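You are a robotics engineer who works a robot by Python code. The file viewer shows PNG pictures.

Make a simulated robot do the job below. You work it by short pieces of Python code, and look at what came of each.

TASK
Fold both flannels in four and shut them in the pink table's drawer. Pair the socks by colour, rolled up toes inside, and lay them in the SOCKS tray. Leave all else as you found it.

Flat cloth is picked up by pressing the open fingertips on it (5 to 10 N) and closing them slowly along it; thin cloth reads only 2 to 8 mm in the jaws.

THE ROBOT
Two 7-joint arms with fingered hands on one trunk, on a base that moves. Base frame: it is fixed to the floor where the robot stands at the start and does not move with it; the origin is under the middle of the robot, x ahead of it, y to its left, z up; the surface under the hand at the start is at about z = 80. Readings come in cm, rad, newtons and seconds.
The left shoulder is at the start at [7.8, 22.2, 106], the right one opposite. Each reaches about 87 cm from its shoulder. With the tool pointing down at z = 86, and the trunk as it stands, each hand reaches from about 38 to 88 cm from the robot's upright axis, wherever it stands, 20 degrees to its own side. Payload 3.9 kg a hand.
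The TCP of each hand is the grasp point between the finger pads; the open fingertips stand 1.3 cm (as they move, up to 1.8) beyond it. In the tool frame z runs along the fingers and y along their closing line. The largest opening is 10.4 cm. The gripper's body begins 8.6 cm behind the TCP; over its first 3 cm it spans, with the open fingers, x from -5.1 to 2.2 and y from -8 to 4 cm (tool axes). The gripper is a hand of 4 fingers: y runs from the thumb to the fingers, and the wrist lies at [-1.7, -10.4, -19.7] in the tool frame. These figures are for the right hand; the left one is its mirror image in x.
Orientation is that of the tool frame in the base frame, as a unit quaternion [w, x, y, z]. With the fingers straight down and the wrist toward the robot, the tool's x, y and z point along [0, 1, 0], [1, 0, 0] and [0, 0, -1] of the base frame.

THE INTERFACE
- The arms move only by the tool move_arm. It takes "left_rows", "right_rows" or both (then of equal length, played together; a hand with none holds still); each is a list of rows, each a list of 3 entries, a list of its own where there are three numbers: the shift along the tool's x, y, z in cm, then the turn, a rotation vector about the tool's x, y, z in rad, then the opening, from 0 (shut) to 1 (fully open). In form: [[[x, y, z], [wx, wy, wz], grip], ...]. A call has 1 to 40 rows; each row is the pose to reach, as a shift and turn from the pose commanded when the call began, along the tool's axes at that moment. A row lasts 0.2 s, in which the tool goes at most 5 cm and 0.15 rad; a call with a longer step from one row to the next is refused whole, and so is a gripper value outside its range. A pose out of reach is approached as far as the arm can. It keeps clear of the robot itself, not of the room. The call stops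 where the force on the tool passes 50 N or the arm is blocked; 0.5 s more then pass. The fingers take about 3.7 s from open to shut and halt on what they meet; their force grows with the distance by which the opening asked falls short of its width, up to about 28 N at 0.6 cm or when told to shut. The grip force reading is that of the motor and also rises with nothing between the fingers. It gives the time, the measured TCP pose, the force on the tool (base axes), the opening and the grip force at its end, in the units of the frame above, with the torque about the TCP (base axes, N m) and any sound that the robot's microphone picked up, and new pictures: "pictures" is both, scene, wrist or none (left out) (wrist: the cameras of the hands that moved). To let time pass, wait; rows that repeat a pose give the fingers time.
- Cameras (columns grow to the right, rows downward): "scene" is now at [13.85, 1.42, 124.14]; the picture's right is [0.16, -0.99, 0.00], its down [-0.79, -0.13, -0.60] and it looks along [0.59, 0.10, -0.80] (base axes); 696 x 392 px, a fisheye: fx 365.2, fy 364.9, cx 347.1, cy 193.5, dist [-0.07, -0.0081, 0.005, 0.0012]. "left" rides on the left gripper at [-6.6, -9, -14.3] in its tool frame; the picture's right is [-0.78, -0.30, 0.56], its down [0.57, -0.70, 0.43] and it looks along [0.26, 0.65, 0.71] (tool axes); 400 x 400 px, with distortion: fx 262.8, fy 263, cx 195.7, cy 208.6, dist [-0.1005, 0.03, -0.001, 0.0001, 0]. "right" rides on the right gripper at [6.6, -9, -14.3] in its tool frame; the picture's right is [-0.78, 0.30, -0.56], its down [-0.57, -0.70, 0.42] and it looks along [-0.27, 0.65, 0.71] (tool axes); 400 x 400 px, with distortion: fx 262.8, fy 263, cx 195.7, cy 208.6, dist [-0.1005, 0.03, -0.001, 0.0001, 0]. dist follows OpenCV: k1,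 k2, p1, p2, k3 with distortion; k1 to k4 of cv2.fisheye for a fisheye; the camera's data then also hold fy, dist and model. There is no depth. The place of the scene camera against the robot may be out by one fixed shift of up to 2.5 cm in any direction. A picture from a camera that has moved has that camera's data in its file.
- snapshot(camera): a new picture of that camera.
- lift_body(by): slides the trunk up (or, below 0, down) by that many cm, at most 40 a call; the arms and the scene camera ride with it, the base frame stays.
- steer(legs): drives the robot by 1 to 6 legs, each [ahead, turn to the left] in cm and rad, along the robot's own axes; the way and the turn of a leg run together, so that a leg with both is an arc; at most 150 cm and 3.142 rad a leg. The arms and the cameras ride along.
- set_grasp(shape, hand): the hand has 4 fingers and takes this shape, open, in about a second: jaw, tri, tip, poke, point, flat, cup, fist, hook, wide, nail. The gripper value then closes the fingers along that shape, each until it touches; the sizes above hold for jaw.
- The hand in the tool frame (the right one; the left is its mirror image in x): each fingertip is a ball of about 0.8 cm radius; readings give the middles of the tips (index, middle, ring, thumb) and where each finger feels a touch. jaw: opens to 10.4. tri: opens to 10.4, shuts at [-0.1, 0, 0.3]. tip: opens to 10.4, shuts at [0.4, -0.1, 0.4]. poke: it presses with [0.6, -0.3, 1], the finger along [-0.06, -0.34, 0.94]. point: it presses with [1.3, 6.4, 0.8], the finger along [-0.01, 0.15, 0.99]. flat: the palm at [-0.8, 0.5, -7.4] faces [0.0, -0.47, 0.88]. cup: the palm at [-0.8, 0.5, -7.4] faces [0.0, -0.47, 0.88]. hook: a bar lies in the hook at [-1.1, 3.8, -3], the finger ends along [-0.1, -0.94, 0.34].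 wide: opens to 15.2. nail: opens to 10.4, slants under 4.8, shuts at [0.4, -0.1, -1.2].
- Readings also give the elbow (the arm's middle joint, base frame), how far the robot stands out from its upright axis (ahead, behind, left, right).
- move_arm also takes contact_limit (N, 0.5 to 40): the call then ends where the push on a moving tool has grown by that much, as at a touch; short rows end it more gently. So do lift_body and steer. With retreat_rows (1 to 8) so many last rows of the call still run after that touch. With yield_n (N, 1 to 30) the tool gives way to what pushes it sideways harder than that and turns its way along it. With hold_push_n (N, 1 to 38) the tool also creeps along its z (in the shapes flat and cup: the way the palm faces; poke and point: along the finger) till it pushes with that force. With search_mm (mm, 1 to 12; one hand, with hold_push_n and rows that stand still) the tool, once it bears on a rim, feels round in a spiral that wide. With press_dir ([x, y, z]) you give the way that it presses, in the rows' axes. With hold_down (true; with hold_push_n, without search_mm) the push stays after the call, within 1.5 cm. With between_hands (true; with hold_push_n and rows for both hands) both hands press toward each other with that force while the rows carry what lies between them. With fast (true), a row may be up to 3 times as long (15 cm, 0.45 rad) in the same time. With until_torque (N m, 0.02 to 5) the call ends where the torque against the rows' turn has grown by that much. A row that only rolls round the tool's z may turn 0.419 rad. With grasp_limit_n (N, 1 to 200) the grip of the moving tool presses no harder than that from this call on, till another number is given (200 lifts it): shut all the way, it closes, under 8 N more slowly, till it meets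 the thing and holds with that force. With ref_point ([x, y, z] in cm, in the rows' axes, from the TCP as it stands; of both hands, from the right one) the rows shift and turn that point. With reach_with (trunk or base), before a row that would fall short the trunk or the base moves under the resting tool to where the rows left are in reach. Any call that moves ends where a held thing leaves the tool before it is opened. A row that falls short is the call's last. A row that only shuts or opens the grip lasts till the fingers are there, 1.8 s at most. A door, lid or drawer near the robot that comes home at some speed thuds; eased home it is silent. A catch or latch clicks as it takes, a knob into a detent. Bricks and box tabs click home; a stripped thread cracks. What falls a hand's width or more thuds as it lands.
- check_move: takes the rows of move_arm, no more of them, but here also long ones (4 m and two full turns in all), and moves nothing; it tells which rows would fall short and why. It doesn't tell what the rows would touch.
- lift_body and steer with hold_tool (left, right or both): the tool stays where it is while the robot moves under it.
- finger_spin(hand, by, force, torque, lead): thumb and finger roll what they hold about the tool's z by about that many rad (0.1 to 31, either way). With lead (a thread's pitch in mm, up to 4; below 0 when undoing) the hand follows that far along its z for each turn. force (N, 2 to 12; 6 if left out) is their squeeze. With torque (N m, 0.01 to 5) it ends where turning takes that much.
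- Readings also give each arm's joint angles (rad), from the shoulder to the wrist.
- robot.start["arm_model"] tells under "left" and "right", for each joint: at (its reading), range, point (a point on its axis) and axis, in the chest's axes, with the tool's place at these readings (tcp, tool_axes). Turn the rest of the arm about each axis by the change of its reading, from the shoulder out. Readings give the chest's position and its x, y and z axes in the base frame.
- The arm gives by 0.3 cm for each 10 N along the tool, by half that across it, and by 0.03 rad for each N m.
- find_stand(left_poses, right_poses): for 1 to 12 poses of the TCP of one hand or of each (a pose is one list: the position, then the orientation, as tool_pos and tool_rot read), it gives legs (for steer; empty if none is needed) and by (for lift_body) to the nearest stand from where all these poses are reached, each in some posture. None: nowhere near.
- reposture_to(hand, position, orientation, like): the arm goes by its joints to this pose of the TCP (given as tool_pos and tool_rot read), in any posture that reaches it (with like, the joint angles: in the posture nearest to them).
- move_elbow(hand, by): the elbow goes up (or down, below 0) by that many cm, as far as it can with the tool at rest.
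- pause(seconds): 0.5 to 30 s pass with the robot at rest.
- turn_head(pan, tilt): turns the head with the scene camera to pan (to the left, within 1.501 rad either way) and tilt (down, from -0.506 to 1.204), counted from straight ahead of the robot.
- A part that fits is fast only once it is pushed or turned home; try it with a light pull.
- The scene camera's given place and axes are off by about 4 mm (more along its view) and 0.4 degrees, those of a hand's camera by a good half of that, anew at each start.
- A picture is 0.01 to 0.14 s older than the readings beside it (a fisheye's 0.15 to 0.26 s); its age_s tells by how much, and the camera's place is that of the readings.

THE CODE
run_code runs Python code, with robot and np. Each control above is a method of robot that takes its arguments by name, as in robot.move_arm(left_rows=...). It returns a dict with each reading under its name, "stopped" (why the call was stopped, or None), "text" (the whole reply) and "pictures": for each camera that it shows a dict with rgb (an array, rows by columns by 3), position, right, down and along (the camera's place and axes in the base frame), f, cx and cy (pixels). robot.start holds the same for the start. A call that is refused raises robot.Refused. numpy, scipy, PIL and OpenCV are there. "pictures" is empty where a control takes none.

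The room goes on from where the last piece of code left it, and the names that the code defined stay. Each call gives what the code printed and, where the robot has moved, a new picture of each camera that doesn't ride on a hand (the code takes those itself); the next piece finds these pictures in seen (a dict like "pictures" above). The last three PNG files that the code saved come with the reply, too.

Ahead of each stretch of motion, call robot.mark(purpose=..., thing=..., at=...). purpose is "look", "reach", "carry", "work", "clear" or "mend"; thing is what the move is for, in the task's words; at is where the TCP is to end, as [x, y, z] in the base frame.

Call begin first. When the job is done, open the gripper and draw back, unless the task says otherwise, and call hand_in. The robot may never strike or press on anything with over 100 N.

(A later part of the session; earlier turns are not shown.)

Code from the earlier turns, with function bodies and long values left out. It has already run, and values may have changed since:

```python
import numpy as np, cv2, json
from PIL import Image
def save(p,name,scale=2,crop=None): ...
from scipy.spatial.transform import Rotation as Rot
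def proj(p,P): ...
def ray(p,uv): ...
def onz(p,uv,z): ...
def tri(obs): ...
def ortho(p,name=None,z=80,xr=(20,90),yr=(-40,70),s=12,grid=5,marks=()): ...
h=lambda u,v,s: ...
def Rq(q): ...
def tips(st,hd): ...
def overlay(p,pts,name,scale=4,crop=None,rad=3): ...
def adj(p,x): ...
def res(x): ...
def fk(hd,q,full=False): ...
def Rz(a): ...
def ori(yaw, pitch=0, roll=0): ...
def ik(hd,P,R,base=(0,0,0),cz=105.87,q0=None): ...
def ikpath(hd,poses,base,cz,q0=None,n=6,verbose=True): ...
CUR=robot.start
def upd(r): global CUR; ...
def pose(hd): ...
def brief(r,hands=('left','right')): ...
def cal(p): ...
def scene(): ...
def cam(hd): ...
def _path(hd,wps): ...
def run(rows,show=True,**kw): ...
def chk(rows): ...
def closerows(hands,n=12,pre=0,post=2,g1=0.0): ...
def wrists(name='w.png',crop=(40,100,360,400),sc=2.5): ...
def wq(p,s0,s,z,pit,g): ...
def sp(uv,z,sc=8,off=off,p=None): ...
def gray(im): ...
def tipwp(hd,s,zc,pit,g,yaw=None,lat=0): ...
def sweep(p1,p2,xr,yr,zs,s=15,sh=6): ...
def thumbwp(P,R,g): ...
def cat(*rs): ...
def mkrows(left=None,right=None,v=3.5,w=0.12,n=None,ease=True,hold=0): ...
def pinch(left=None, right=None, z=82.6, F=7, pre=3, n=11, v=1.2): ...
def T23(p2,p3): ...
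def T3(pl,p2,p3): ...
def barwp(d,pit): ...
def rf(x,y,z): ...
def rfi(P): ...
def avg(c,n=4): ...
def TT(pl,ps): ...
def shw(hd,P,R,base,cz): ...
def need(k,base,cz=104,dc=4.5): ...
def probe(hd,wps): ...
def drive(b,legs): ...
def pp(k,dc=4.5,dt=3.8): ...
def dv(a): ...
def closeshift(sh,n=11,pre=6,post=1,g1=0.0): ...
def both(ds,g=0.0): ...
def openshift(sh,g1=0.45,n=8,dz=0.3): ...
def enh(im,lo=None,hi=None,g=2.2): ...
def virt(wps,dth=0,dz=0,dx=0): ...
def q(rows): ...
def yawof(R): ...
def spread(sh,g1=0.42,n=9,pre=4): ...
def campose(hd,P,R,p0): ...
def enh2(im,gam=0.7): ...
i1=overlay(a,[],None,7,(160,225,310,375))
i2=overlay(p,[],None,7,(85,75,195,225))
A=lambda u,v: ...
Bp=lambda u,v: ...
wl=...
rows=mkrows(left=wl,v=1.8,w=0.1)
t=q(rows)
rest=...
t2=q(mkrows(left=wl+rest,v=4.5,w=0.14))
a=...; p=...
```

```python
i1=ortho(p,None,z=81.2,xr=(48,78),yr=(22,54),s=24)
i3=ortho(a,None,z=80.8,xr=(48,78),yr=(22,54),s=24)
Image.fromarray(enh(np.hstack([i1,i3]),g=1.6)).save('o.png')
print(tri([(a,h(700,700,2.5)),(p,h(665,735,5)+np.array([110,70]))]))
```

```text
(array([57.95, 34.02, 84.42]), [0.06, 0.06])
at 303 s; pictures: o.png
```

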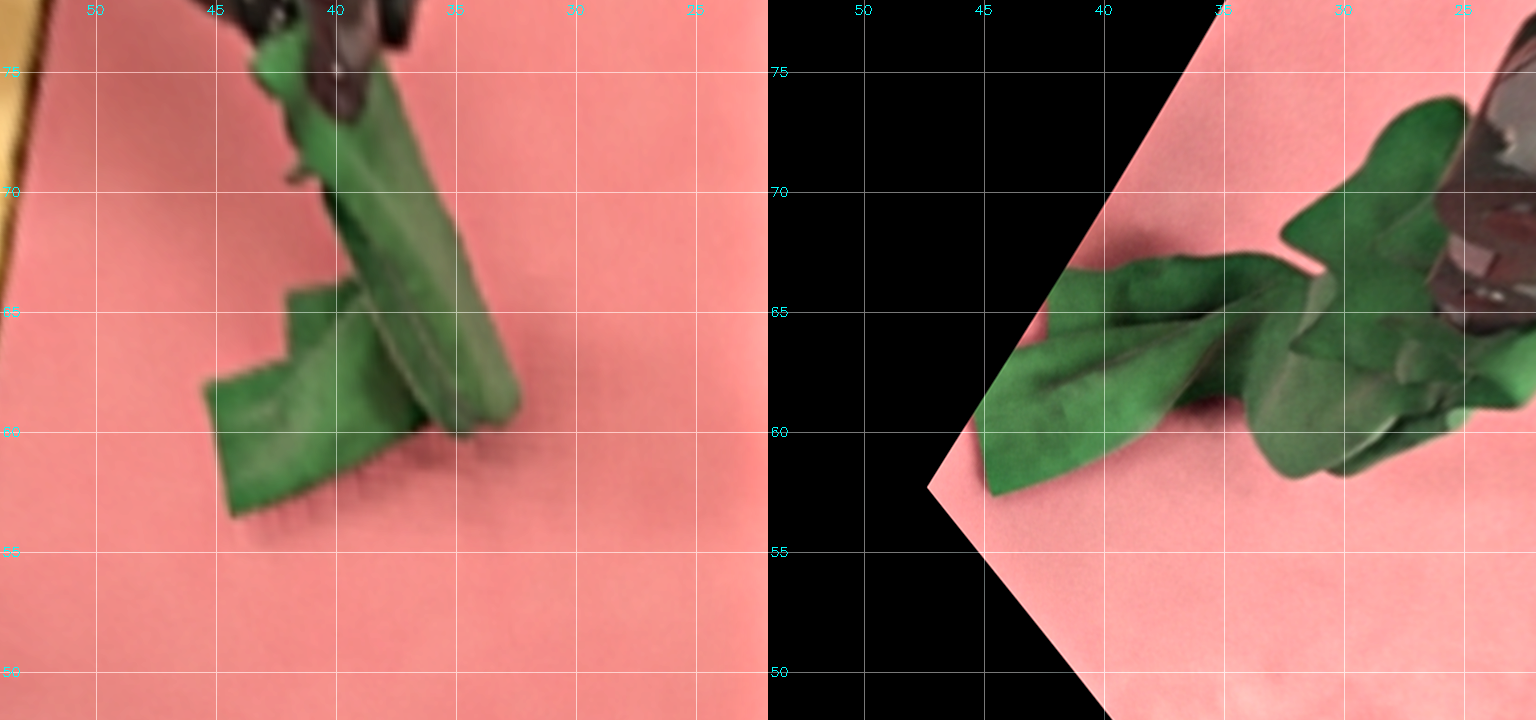

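```python
wl=[((60.0,27.5,96.5),ori(-1.62),0),((61.3,23.8,93.2),ori(-1.15),0),((64.3,21,89.3),ori(-0.72),0),((68.3,18.6,85.6),ori(-0.55,0.1),0)]
rows=mkrows(left=wl,v=1.8,w=0.1); t=q(rows)
rest=[((66.5,19.6,82.4),ori(-0.55,0.78),0)]
t2=q(mkrows(left=wl+rest,v=4.5,w=0.14)); print(t,t2,len(rows['left_rows']))
if t=='OK':
    r=run(rows)
    a=avg('left',6); p=avg('scene',6)
    save(a,'w.png',2.5); Image.fromarray(enh(overlay(p,[],None,6,(210,90,410,270)),g=1.6)).save('s.png')
    i1=ortho(p,None,z=81.2,xr=(50,80),yr=(10,42),s=24)
    i3=ortho(a,None,z=80.9,xr=(50,80),yr=(10,42),s=24)
    Image.fromarray(enh(np.hstack([i1,i3]),g=1.6)).save('o.png')
```

```text
OK OK 25
t 308.5 stopped: None base [12.06, 22.69, -0.242] chest z 113.31
  left [68.41, 18.59, 85.73] yaw -0.55 z [ 0.09 -0.05 -0.99] F [-0.1, 0.1, 0.2] gap 0.21 gf 17.0 q [1.262, 1.218, -1.639, 2.182, 0.478, -0.846, 1.449]
   left joints allow a turn about the tool's z of [0.698, -1.92]
at 309 s; pictures: scene, w.png, s.png, o.png
```

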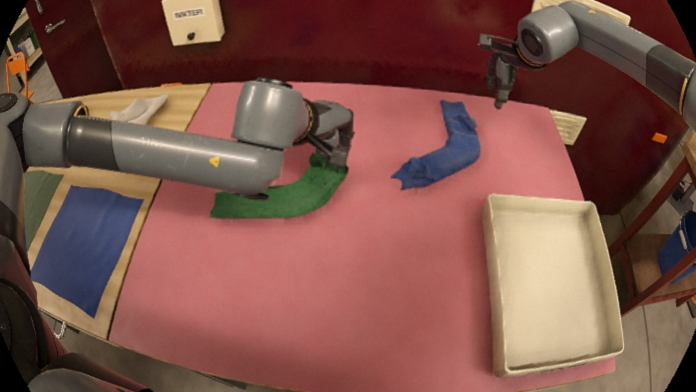

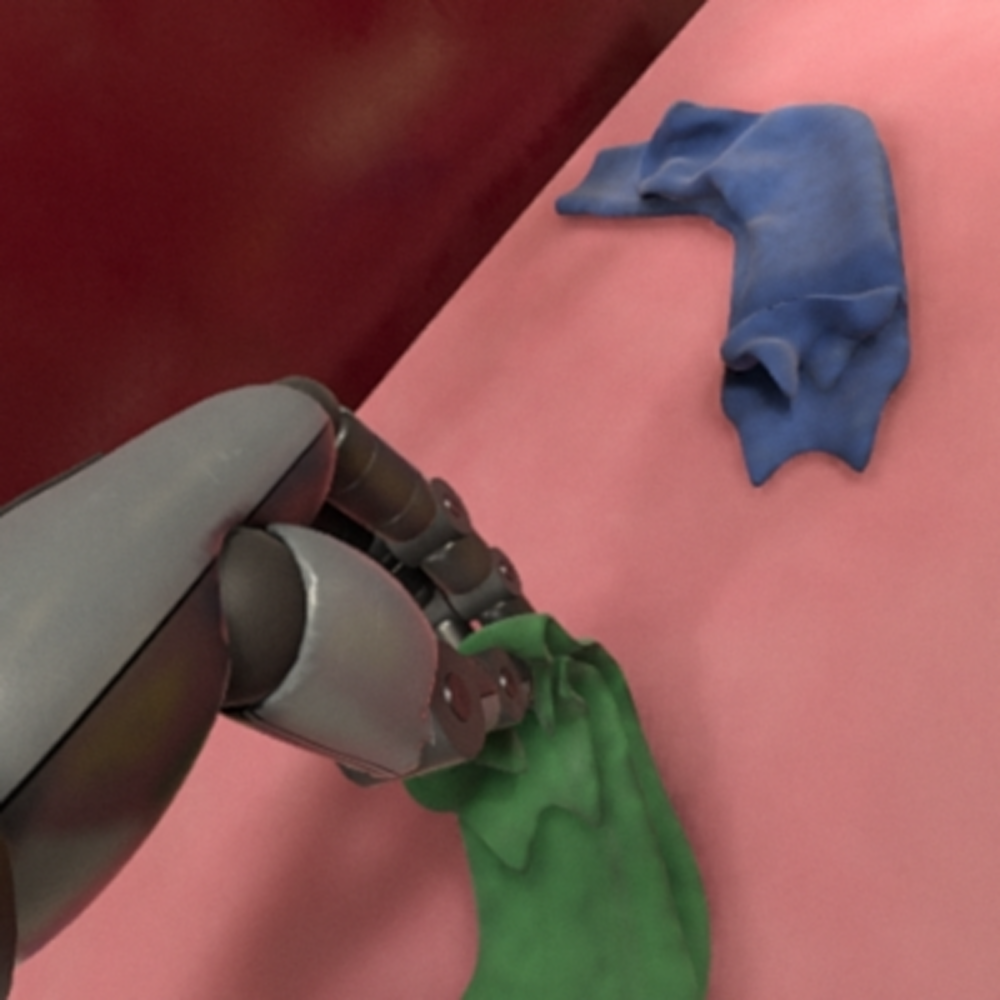

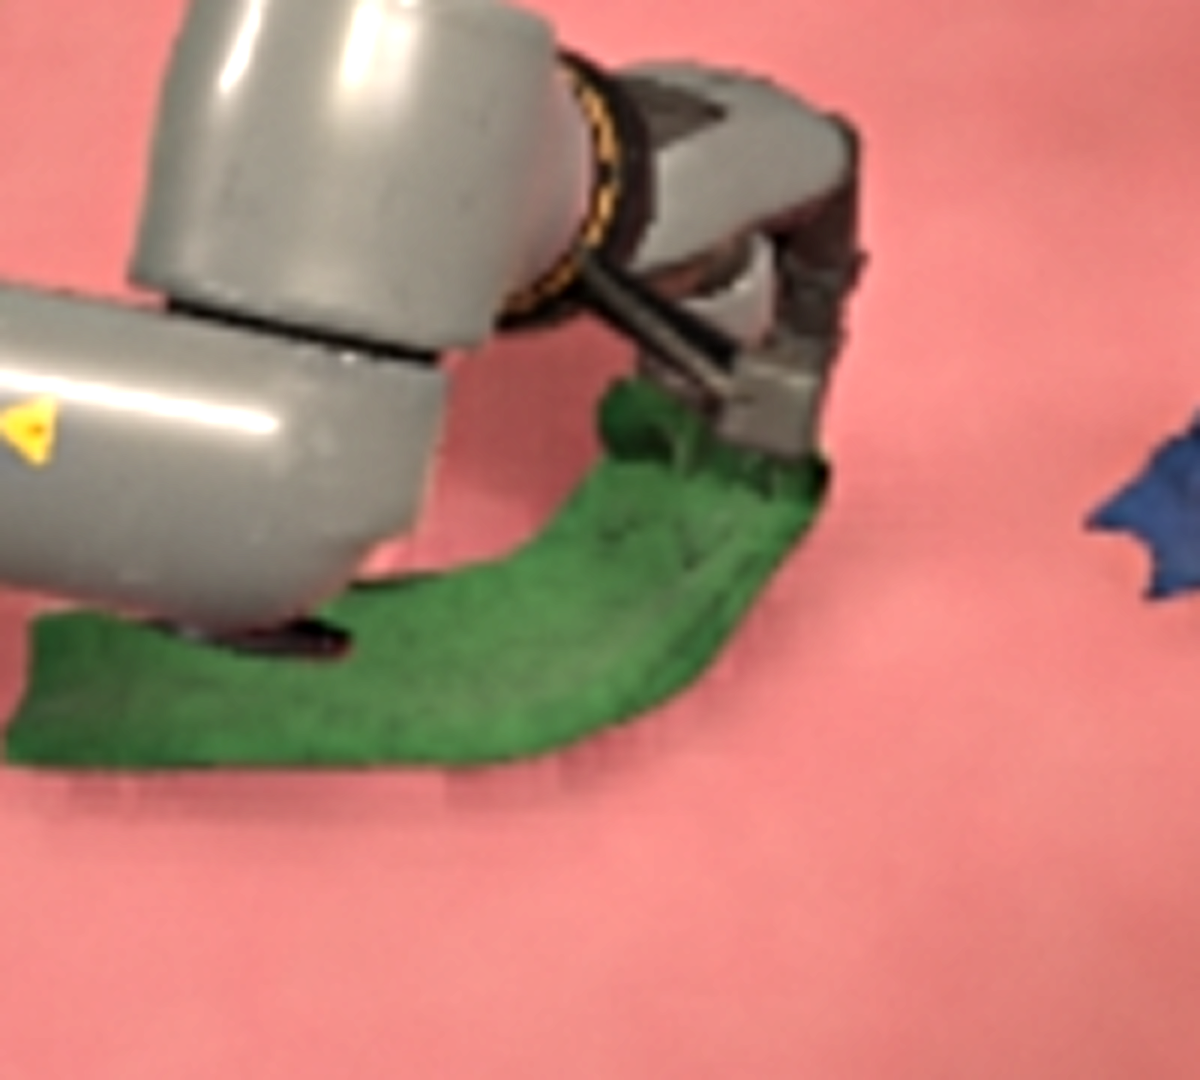

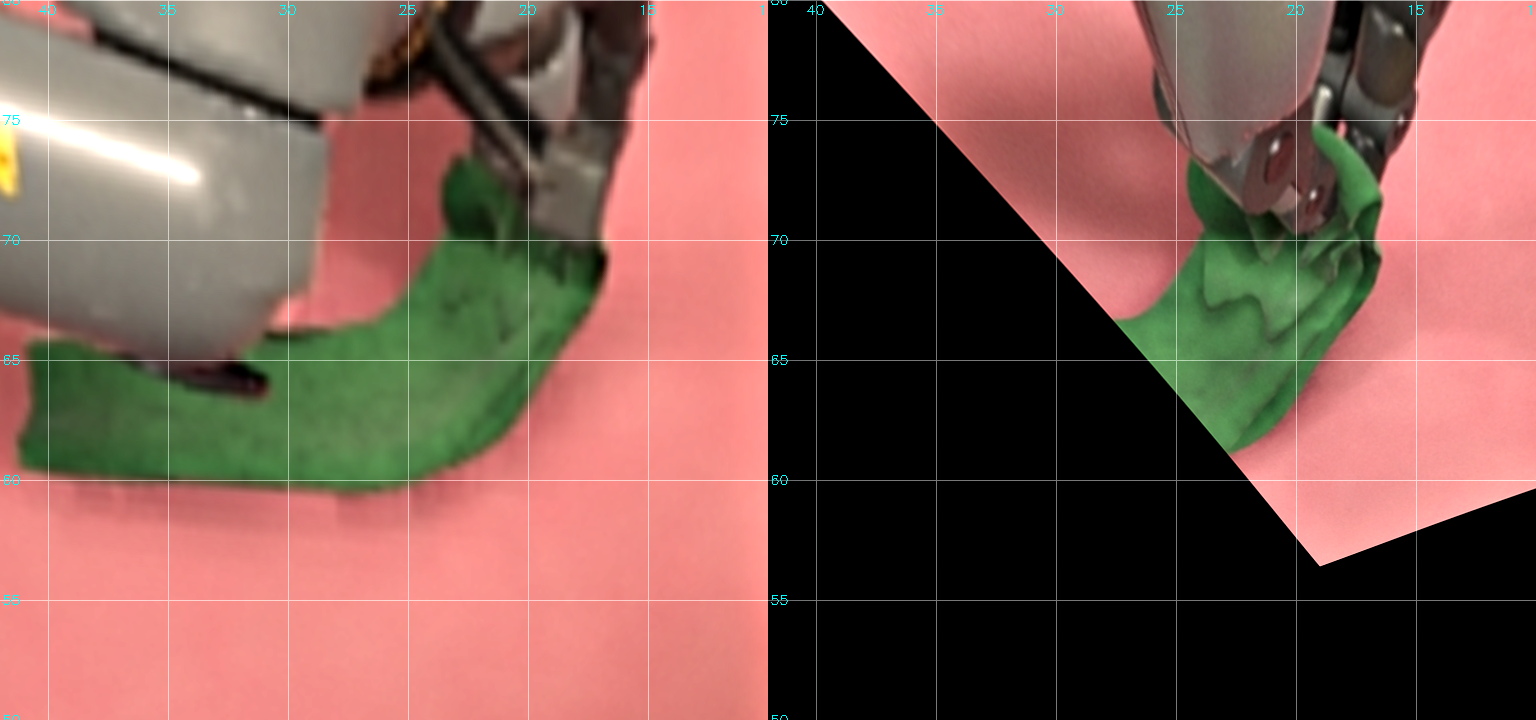

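```python
def links(hd,qq,st=None):
    st=st or CUR
    Bm=Rz(st['robot x, y, heading'][2]); c=np.array(st['chest position'])
    P_,R_,pts,axs=fk(hd,np.array(qq),True)
    return pts@Bm.T+c,axs@Bm.T,Bm@P_+c
pts,axs,tcp=links('left',CUR['left_joint angles'])
print(pts.round(1),axs.round(2),tcp.round(1))
W=pts[5]
ov=[W+k*axs[5] for k in (-12,-9,-6,-3,0,3,6,9,12)]+[pts[3]+(W-pts[3])*s for s in (0.25,0.5,0.75)]
overlay(p,ov,'s.png',4,(0,40,380,260),rad=5);
```

```text
[[ 22.7  36.  113.3]
 [ 26.1  41.9 114.7]
 [ 32.7  47.5 115.2]
 [ 49.8  58.8 115. ]
 [ 53.2  49.4 109.7]
 [ 58.7  26.7 104.2]
 [ 61.9  24.7 100.2]] [[-0.23 -0.93 -0.3 ]
 [ 0.23 -0.35  0.91]
 [-0.76 -0.65 -0.06]
 [-0.27  0.39 -0.88]
 [-0.05  0.91  0.42]
 [-0.68  0.27 -0.68]
 [-0.58  0.36  0.73]] [68.4 18.7 85.8]
at 309 s; pictures: s.png
```

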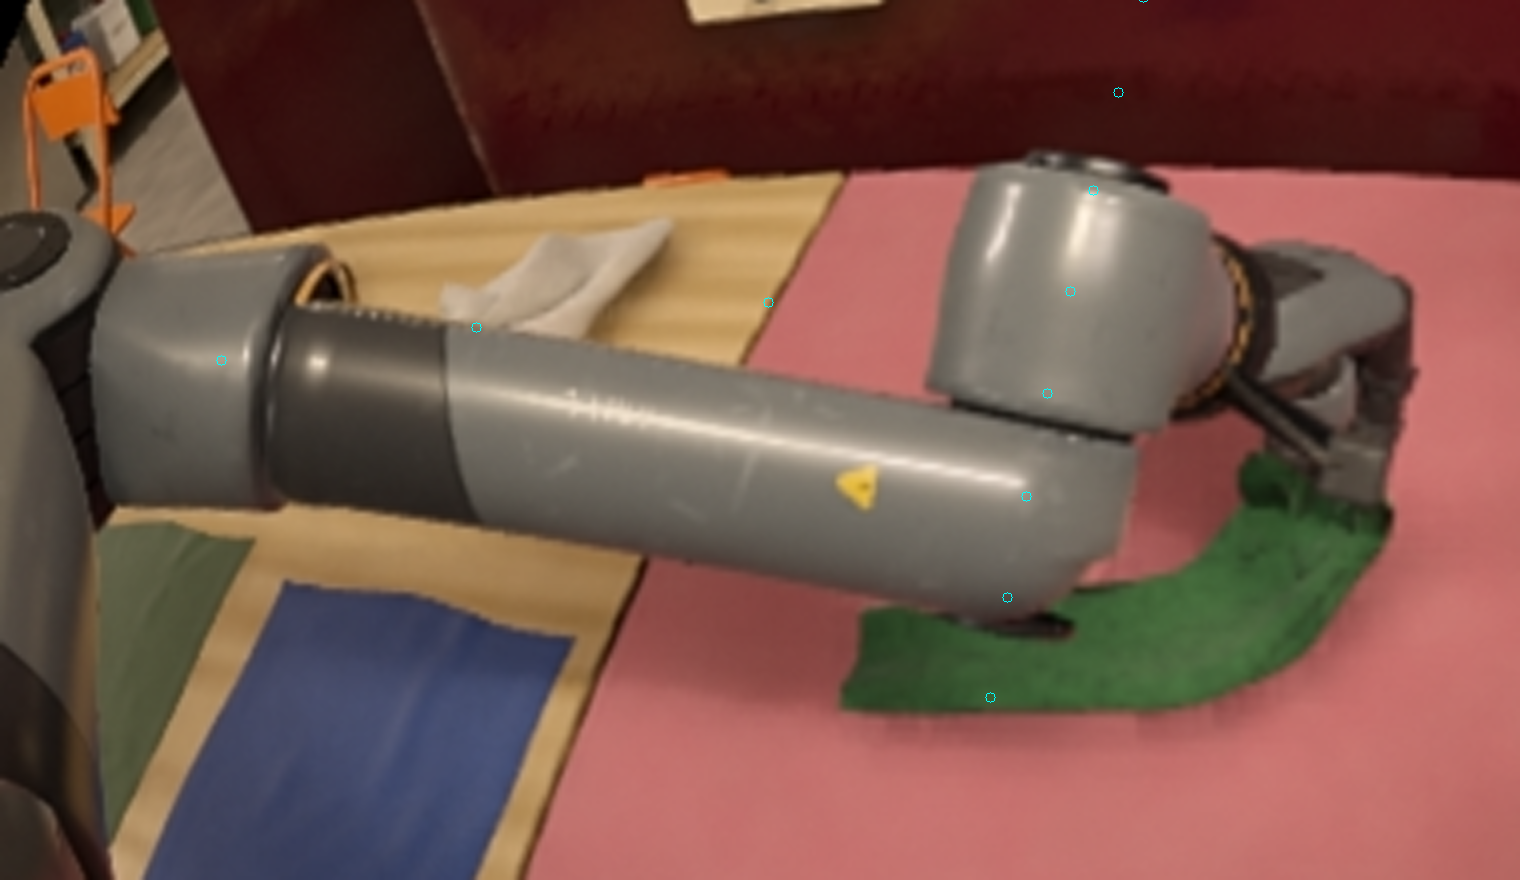

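```python
def lowest(hd,qq):
    pts,axs,tcp=links(hd,qq); W=pts[5]; a6=axs[5]; s=np.sqrt(1-a6[2]**2)
    return round(min(W[2]+9.8*a6[2]-3.2*s,W[2]-4*a6[2]-3.5*s,W[2]+6*a6[2]-3.6)-80.2,1),a6.round(2),round(pts[3][2],1)
bs=np.array(CUR['robot x, y, heading']); cz=CUR['chest position'][2]
for yw in (-0.6,-0.8,-1.0):
    q0=CUR['left_joint angles']
    for pt in (0.3,0.5,0.6,0.7,0.8):
        qq,e,er,m=ik('left',(65.3,22.3,82.9),ori(yw,pt),bs,cz,q0); q0=qq
        print(yw,pt,qq.round(2),e,m,lowest('left',qq),'cam',round(82.9+(ori(yw,pt)@[-6.6,-9,-14.3])[2]-80.2,1))
```

```text
-0.6 0.3 [ 0.97  1.36 -1.61  2.24 -0.12 -0.73  1.7 ] 0.0 0.27 (np.float64(8.6), array([-0.41,  0.43, -0.8 ]), np.float64(112.0)) cam 13.7
-0.6 0.5 [ 0.77  1.35 -1.52  2.18 -0.56 -0.72  1.95] 0.0 0.33 (np.float64(4.9), array([-0.11,  0.52, -0.85]), np.float64(109.4)) cam 10.9
-0.6 0.6 [ 0.69  1.33 -1.47  2.13 -0.77 -0.74  2.07] 0.0 0.38 (np.float64(3.1), array([ 0.04,  0.56, -0.83]), np.float64(108.1)) cam 9.4
-0.6 0.7 [ 0.63  1.31 -1.44  2.08 -0.96 -0.77  2.2 ] 0.0 0.43 (np.float64(1.3), array([ 0.18,  0.59, -0.79]), np.float64(106.9)) cam 7.8
-0.6 0.8 [ 0.58  1.28 -1.42  2.03 -1.12 -0.82  2.31] 0.0 0.48 (np.float64(-0.5), array([ 0.31,  0.61, -0.73]), np.float64(105.7)) cam 6.2
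-0.8 0.3 [ 0.94  1.41 -1.57  2.19 -0.13 -0.46  1.57] 0.0 0.32 (np.float64(8.6), array([-0.41,  0.42, -0.81]), np.float64(112.6)) cam 13.7
-0.8 0.5 [ 0.56  1.37 -1.25  2.1  -0.67 -0.38  1.91] 0.0 0.42 (np.float64(4.9), array([-0.03,  0.51, -0.86]), np.float64(108.0)) cam 10.9
-0.8 0.6 [ 0.37  1.31 -1.05  2.03 -0.96 -0.33  2.09] 0.0 0.48 (np.float64(3.2), array([ 0.17,  0.55, -0.82]), np.float64(105.2)) cam 9.4
-0.8 0.7 [ 0.2   1.22 -0.85  1.97 -1.32 -0.28  2.34] 0.0 0.54 (np.float64(1.9), array([ 0.39,  0.6 , -0.7 ]), np.float64(102.2)) cam 7.8
-0.8 0.8 [ 0.15  1.19 -0.79  1.93 -1.67 -0.31  2.66] 0.0 0.34 (np.float64(1.6), array([ 0.6 ,  0.66, -0.46]), np.float64(101.2)) cam 6.2
-1.0 0.3 [ 0.94  1.43 -1.55  2.13 -0.04 -0.22  1.38] 0.01 0.39 (np.float64(8.7), array([-0.47,  0.38, -0.8 ]), np.float64(113.0)) cam 13.7
-1.0 0.5 [ 0.34  1.3  -0.96  2.03 -0.43 -0.08  1.5 ] 0.0 0.48 (np.float64(4.7), array([-0.28,  0.31, -0.91]), np.float64(104.8)) cam 10.9
-1.0 0.6 [ 0.12  1.15 -0.74  1.99 -0.54  0.01  1.44] 0.0 0.53 (np.float64(2.7), array([-0.28,  0.2 , -0.94]), np.float64(100.1)) cam 9.4
-1.0 0.7 [-0.03  0.98 -0.58  1.94 -0.59  0.12  1.34] 0.02 0.57 (np.float64(0.7), array([-0.31,  0.06, -0.95]), np.float64(95.9)) cam 7.8
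-1.0 0.8 [-0.12  0.82 -0.48  1.9  -0.61  0.23  1.23] 0.01 0.62 (np.float64(-1.4), array([-0.35, -0.08, -0.93]), np.float64(92.5)) cam 6.2
at 309 s; pictures: none, as the robot has not moved
```

```python
wl=[((67.3,19.6,86.2),ori(-0.65,0.35),0),((65.7,21.1,85.0),ori(-0.78,0.55),0)]
rows=mkrows(left=wl,v=1.0,w=0.1); t=q(rows); print(t,len(rows['left_rows']))
if t=='OK':
    robot.mark(purpose='work',thing='green socks',at=[64.4,22.4,82.5])
    r=run(rows); print(lowest('left',CUR['left_joint angles']))
    a=avg('left',6); p=avg('scene',6)
    Image.fromarray(enh(np.hstack([overlay(a,[],None,5,(140,200,340,400)),overlay(p,[],None,10,(270,140,370,240))]),g=1.8)).save('w.png')
```

```text
OK 8
t 310.5 stopped: None base [12.06, 22.69, -0.242] chest z 113.31
  left [65.67, 21.14, 84.95] yaw -0.77 z [ 0.38 -0.37 -0.85] F [-0.3, 0.1, 0.7] gap 0.21 gf 17.2 q [0.66, 1.382, -1.328, 2.124, -0.71, -0.461, 1.993]
   left joints allow a turn about the tool's z of [5.411, -2.094]
(np.float64(6.0), array([ 0.05,  0.53, -0.85]), np.float64(109.1))
at 311 s; pictures: scene, w.png
```

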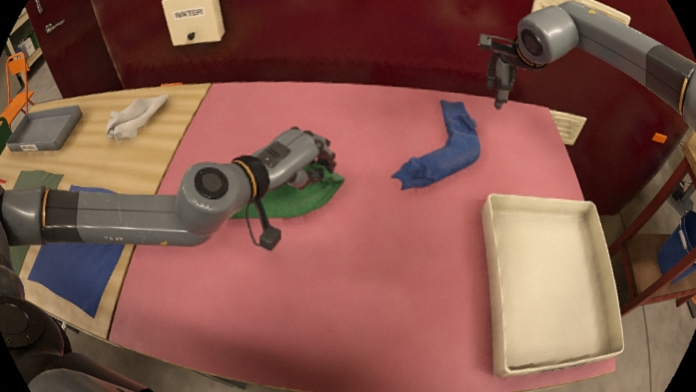

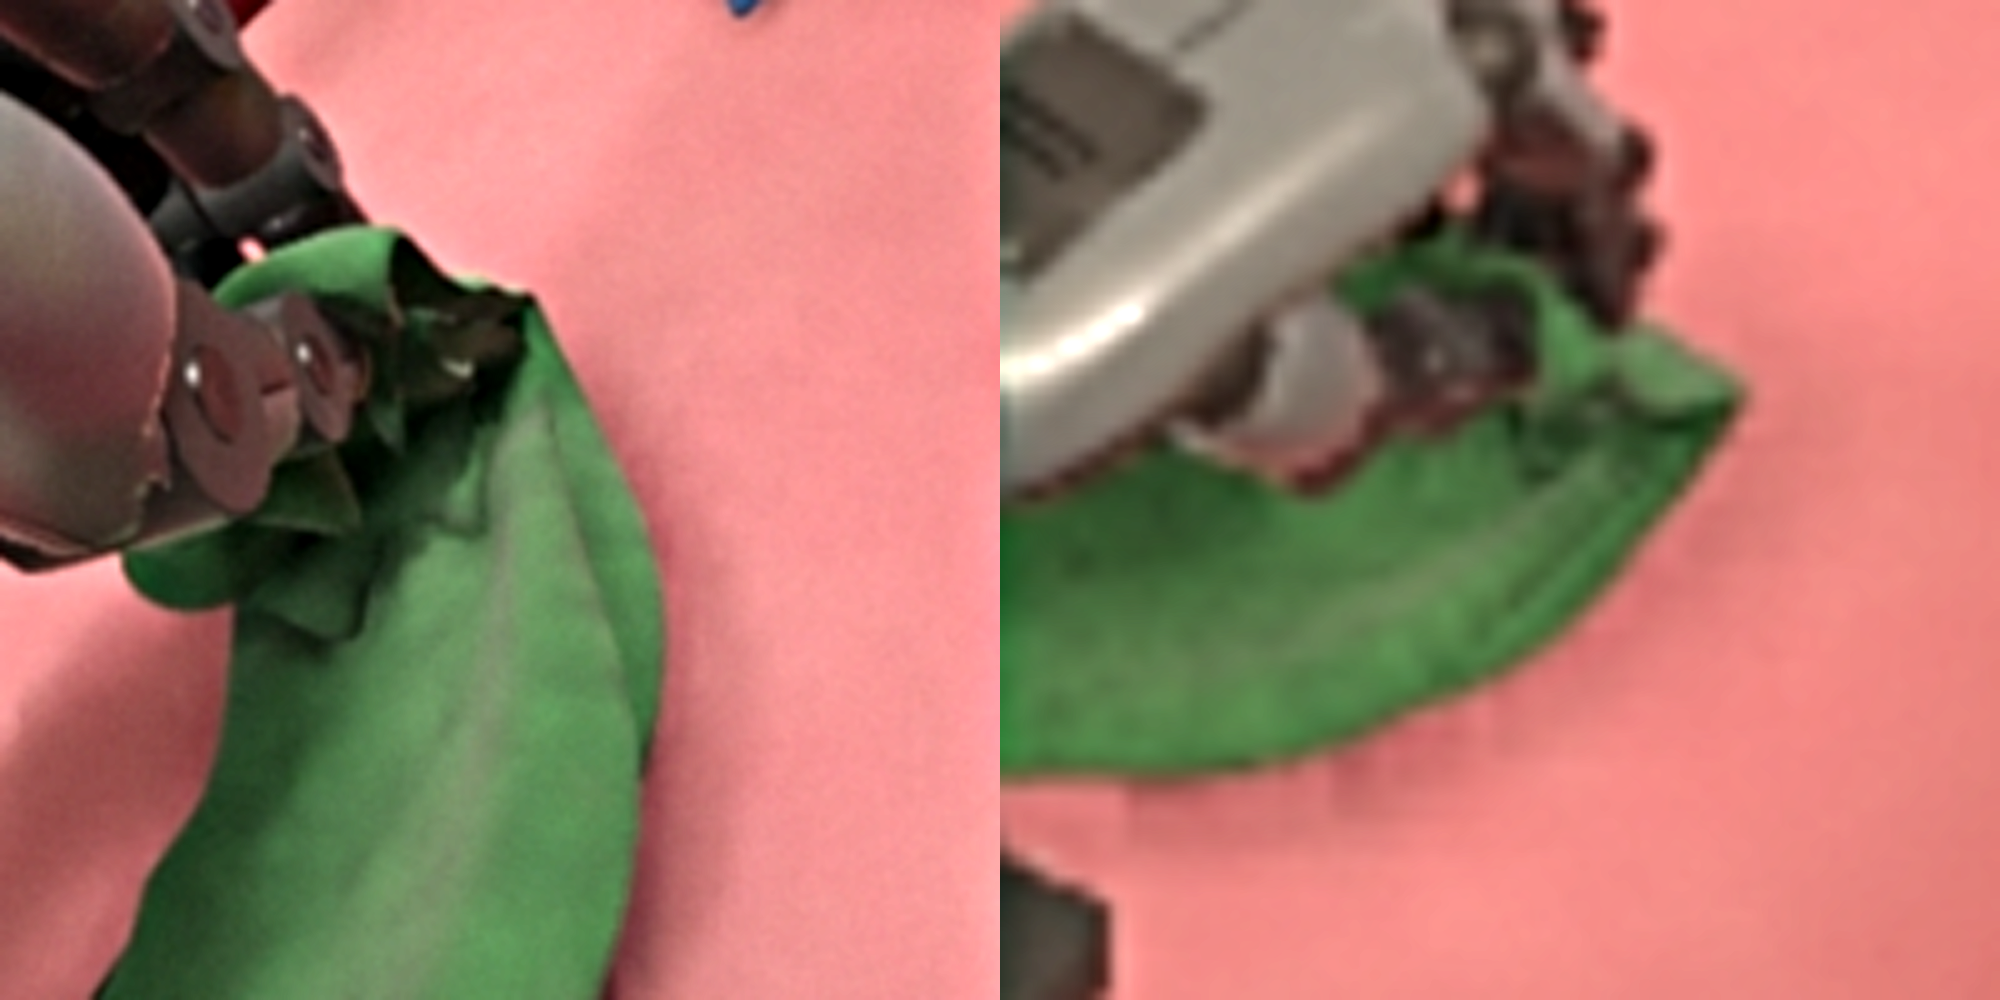

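```python
A=lambda u,v:h(u,v,5)+np.array([140,200]); Bp=lambda u,v:h(u-1000,v,10)+np.array([270,140])
print('near tip',tri([(a,A(480,535)),(p,Bp(1545,475))]),'fold corner',tri([(a,A(533,297)),(p,Bp(1745,390))]))
for z in (81,81.5,82,82.5): print(z,onz(a,A(480,535),z).round(1),onz(a,A(350,638),z).round(1),onz(a,A(665,620),z).round(1),onz(a,A(205,800),z).round(1))
print(tips(CUR,'left').round(1))
```

```text
near tip (array([66.37, 21.16, 79.68]), [0.01, 0.01]) fold corner (array([66.84, 17.53, 81.02]), [0.08, 0.08])
81 [64.7 21.8 81. ] [65.9 23.8 81. ] [61.1 22.2 81. ] [66.6 26.6 81. ]
81.5 [64.  22.  81.5] [65.2 23.9 81.5] [60.6 22.4 81.5] [65.8 26.6 81.5]
82 [63.4 22.2 82. ] [64.5 24.  82. ] [60.1 22.6 82. ] [65.1 26.6 82. ]
82.5 [62.8 22.5 82.5] [63.8 24.2 82.5] [59.6 22.8 82.5] [64.4 26.6 82.5]
[[65.9 19.8 85.1]
 [67.3 21.1 85.2]
 [68.  23.1 85.1]
 [65.5 21.4 84.6]]
at 311 s; pictures: none, as the robot has not moved
```

```python
wl=[((64.95,21.85,84.1),ori(-0.8,0.57),0),((64.55,22.25,82.65),ori(-0.82,0.58),0)]
rows=mkrows(left=wl,v=0.8,w=0.1); t=q(rows); print(t,len(rows['left_rows']))
if t=='OK':
    r=run(rows,contact_limit=8); print(lowest('left',CUR['left_joint angles']))
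    a=avg('left',6); p=avg('scene',6)
    Image.fromarray(enh(np.hstack([overlay(a,[],None,5,(140,200,340,400)),overlay(p,[],None,10,(270,140,370,240))]),g=1.8)).save('w.png')
```

```text
OK 6
t 312.3 stopped: None base [12.06, 22.69, -0.242] chest z 113.19
  left [64.55, 22.21, 82.67] yaw -0.82 z [ 0.37 -0.4  -0.84] F [-0.4, 0.1, 1.0] gap 0.21 gf 17.2 q [0.541, 1.379, -1.246, 2.061, -0.983, -0.38, 2.19]
   left joints allow a turn about the tool's z of [0.175, -2.269]
(np.float64(3.8), array([ 0.24,  0.6 , -0.76]), np.float64(107.9))
at 312 s; pictures: scene, w.png
```

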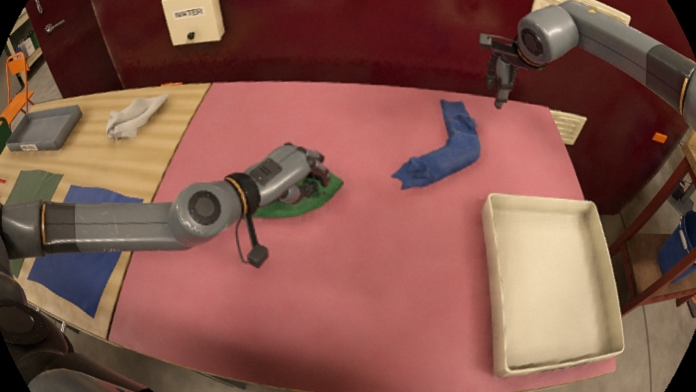

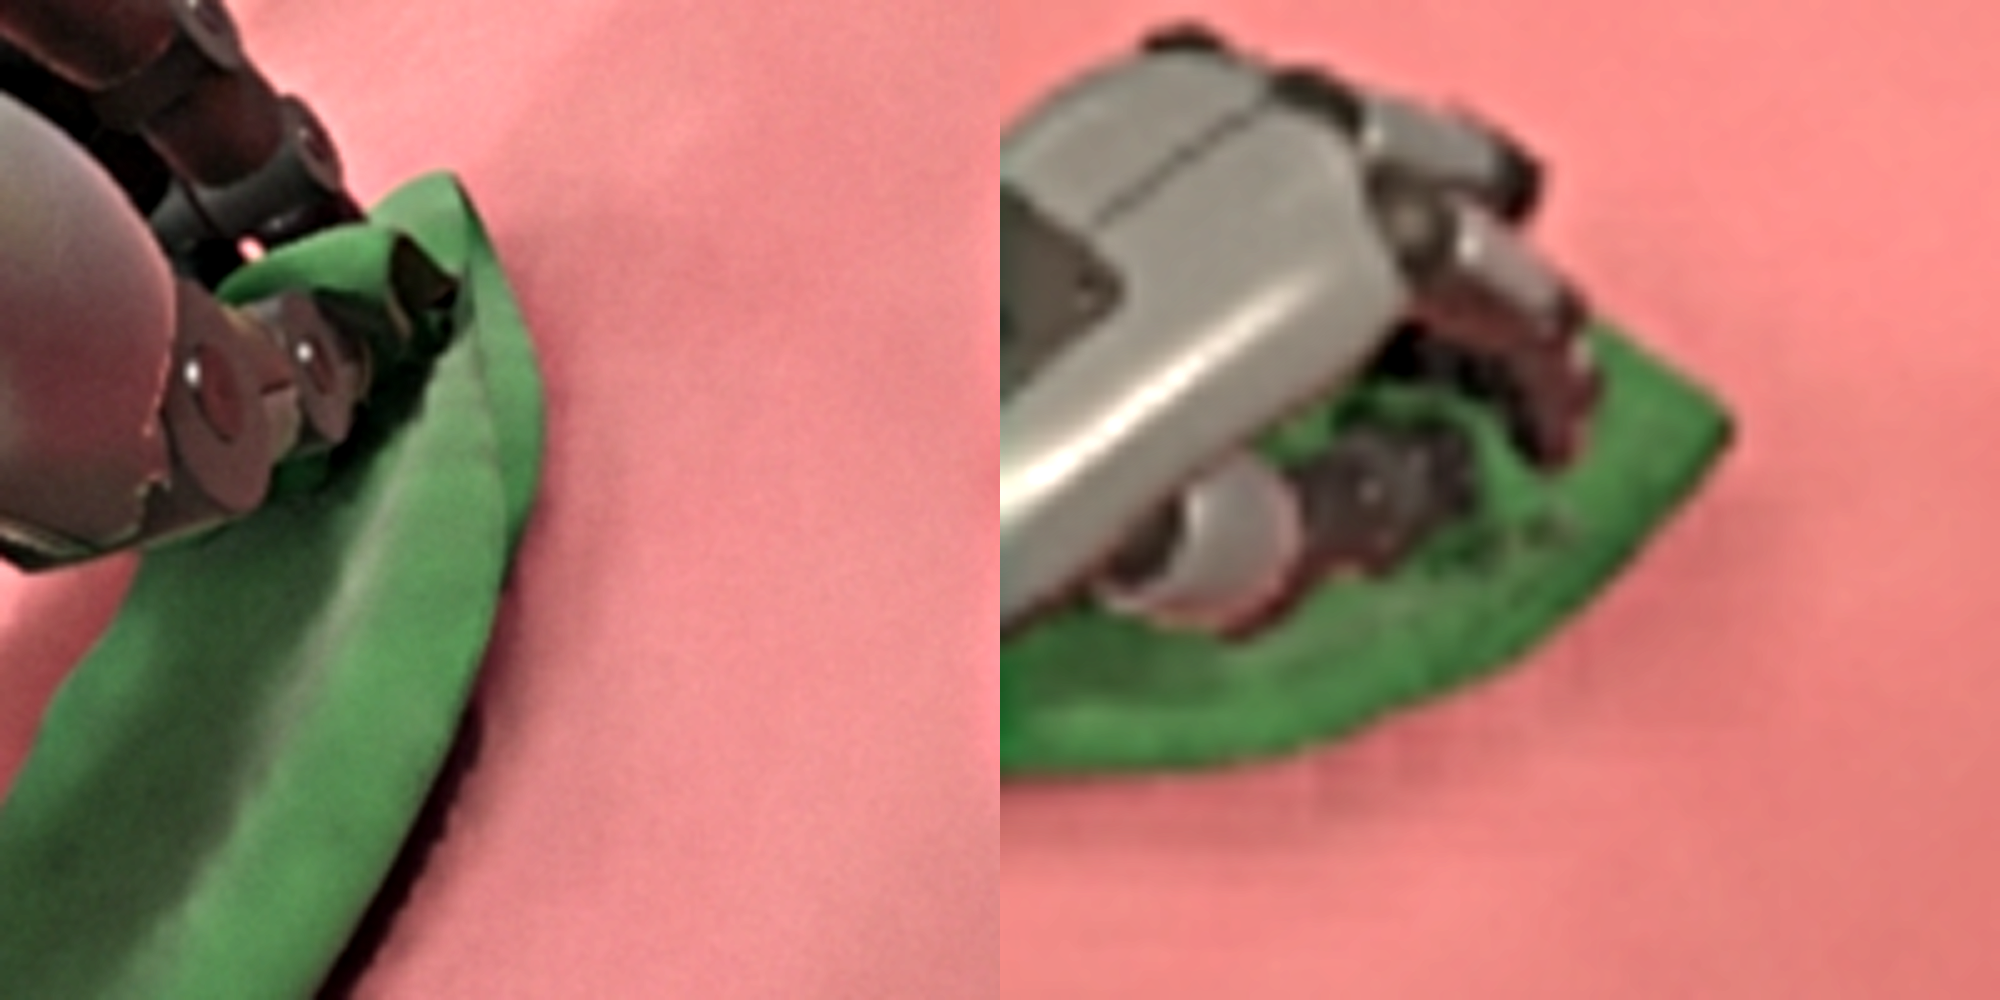

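```python
def fromtips(O,yw,F,T):
    # F,T: (along heading yw from O, height over the table) of fingertip and thumb tip middles
    F=np.array(F,float);T=np.array(T,float); d=F-T; pt=np.arctan2(d[1],d[0]); g=max(0,(np.linalg.norm(d)-1.65)/10.4)
    R=ori(yw,pt); M=(F+T)/2
    return (np.array([*(np.array(O[:2])+M[0]*dv(yw)),80.2+M[1]])-R@np.array([0,0,0.33]),R,round(g,3))
pL,RL=pose('left'); yw=-0.82
wl=[fromtips(pL,yw,(0.8,2.85),(-2.0,1.85)),fromtips(pL,yw,(0.1,2.9),(-4.8,2.0)),fromtips(pL,yw,(-1.4,2.85),(-6.9,2.2))]
for w_ in wl: print(w_[0].round(2),w_[2])
rows=mkrows(left=wl,v=0.6,w=0.05,hold=1); t=q(rows); print(t,len(rows['left_rows']),[x[2] for x in rows['left_rows']])
```

```text
[64.06 22.73 82.86] 0.127
[62.91 23.97 82.97] 0.32
[61.69 25.27 83.05] 0.374
OK 24 [0.001, 0.004, 0.01, 0.019, 0.029, 0.041, 0.055, 0.069, 0.085, 0.102, 0.119, 0.137, 0.16, 0.188, 0.219, 0.25, 0.28, 0.306, 0.327, 0.346, 0.362, 0.371, 0.374, 0.374]
at 312 s; pictures: scene
```

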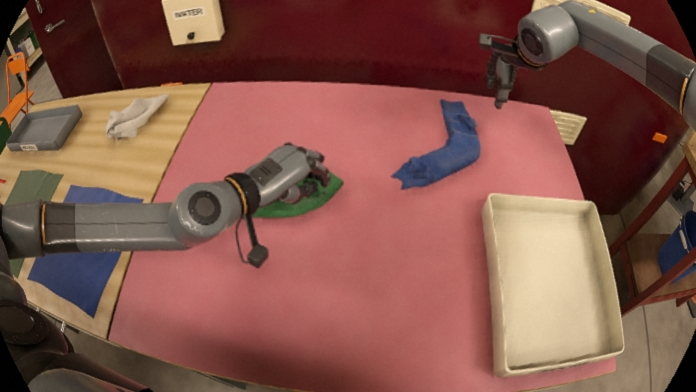

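```python
def direct(hd,wps):
    P0,R0=pose(hd)
    return {hd+'_rows':[[[round(float(x),3) for x in R0.T@(np.array(P)-P0)],[round(float(x),4) for x in Rot.from_matrix(R0.T@R).as_rotvec()],float(g)] for P,R,g in wps]}
def tiprows(O,yw,keys,ns):
    o=[]
    for (F0,T0),(F1,T1),n in zip(keys[:-1],keys[1:],ns):
        for i in range(1,n+1):
            s=i/n; o.append(fromtips(O,yw,np.array(F0)*(1-s)+np.array(F1)*s,np.array(T0)*(1-s)+np.array(T1)*s))
    return o
keys=[((0.87,2.65),(-0.5,1.75)),((0.8,2.8),(-2.1,1.8)),((0.1,2.9),(-4.8,2.0)),((-1.4,2.85),(-7.3,2.2))]
wl=tiprows(pL,yw,keys,[4,4,3]); wl.append(wl[-1])
rows=direct('left',wl); t=q(rows); print(t,[x[2] for x in rows['left_rows']],[round(x[1][0],2) for x in rows['left_rows']])
if t=='OK':
    robot.mark(purpose='clear',thing='green socks',at=[61.5,25.4,83.0])
    r=run(rows)
    a=avg('left',6); p=avg('scene',6)
    Image.fromarray(enh(np.hstack([overlay(a,[],None,5,(140,170,340,370)),overlay(p,[],None,10,(260,140,360,240))]),g=1.8)).save('w.png')
```

```text
OK [0.032, 0.066, 0.101, 0.136, 0.181, 0.227, 0.274, 0.32, 0.351, 0.381, 0.412, 0.412] [0.09, 0.16, 0.21, 0.24, 0.3, 0.34, 0.37, 0.39, 0.42, 0.44, 0.47, 0.47]
t 315.0 stopped: None base [12.06, 22.69, -0.242] chest z 113.19
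  left [61.55, 25.48, 83.1] yaw -0.82 z [ 0.07 -0.09 -0.99] F [-0.2, -0.2, 0.3] gap 4.05 gf 0.1 q [1.251, 1.529, -1.873, 2.356, 0.204, -0.489, 1.372]
   left joints allow a turn about the tool's z of [6.283, -2.094]
at 315 s; pictures: scene, w.png
```

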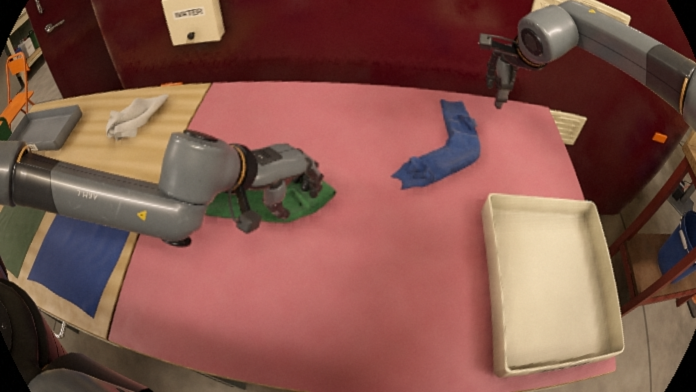

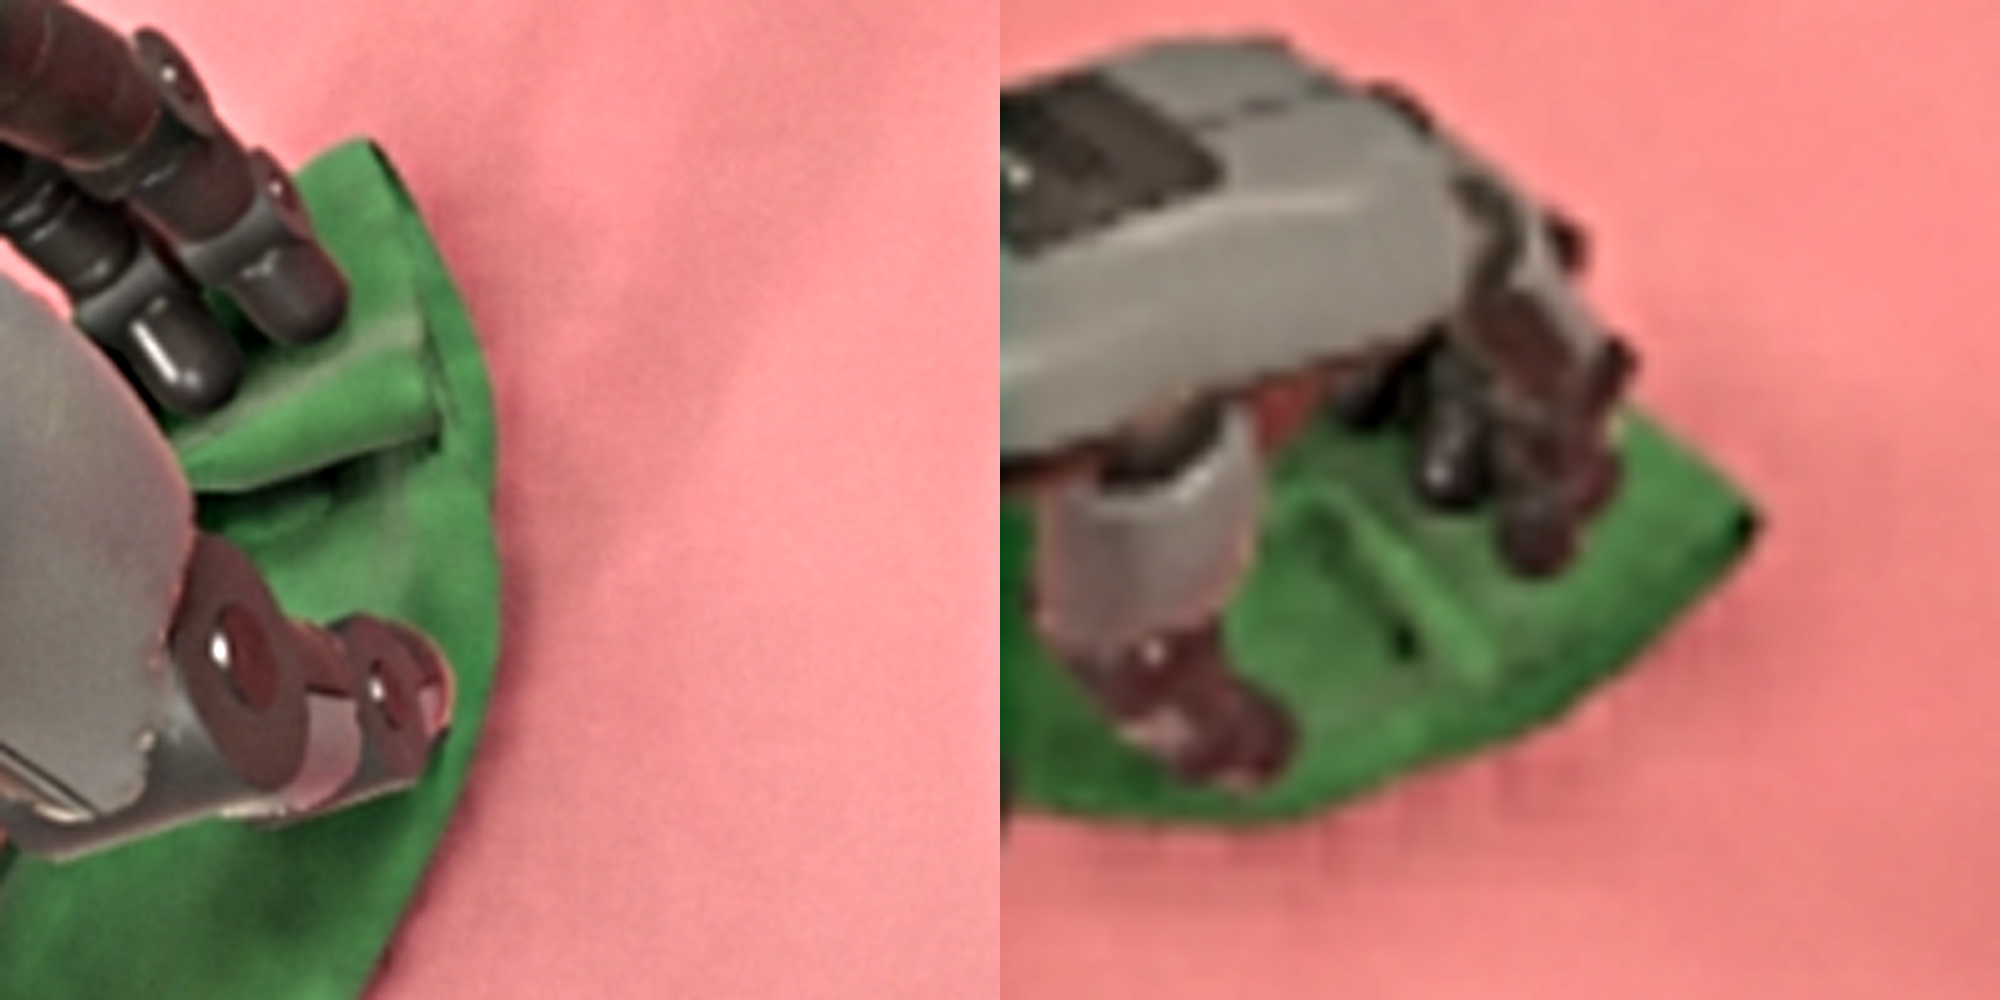

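```python
a=avg('left',10); p=avg('scene',10)
i1=ortho(p,None,z=81.7,xr=(56,76),yr=(12,32),s=40)
i3=ortho(a,None,z=81.2,xr=(56,76),yr=(12,32),s=40,marks=tips(CUR,'left'))
Image.fromarray(enh(np.hstack([i1,i3]),g=1.8)).save('o.png')
A=lambda u,v:h(u,v,5)+np.array([140,170])
for nm,uv in (('nose near top',(368,140)),('nose near base',(400,185)),('nose mid',(300,178)),('apex near top',(420,375)),('apex near bottom',(437,440)),('apex mid bottom',(200,490))):
    print(nm,[onz(a,A(*uv),z).round(1).tolist() for z in (80.5,81,81.5,82,82.5)])
print(np.round(a['position'],1))
```

```text
nose near top [[64.9, 18.7, 80.5], [64.4, 19.1, 81.0], [63.9, 19.4, 81.5], [63.4, 19.7, 82.0], [62.9, 20.0, 82.5]]
nose near base [[63.8, 19.7, 80.5], [63.3, 20.0, 81.0], [62.9, 20.2, 81.5], [62.4, 20.5, 82.0], [62.0, 20.8, 82.5]]
nose mid [[66.2, 19.6, 80.5], [65.6, 19.9, 81.0], [65.1, 20.2, 81.5], [64.6, 20.5, 82.0], [64.1, 20.7, 82.5]]
apex near top [[61.9, 23.1, 80.5], [61.5, 23.3, 81.0], [61.1, 23.5, 81.5], [60.7, 23.6, 82.0], [60.4, 23.8, 82.5]]
apex near bottom [[61.2, 24.1, 80.5], [60.8, 24.2, 81.0], [60.5, 24.4, 81.5], [60.1, 24.5, 82.0], [59.7, 24.7, 82.5]]
apex mid bottom [[65.5, 25.7, 80.5], [65.0, 25.8, 81.0], [64.5, 25.9, 81.5], [64.0, 26.0, 82.0], [63.5, 26.1, 82.5]]
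[49.5 28.7 96.3]
at 315 s; pictures: o.png
```

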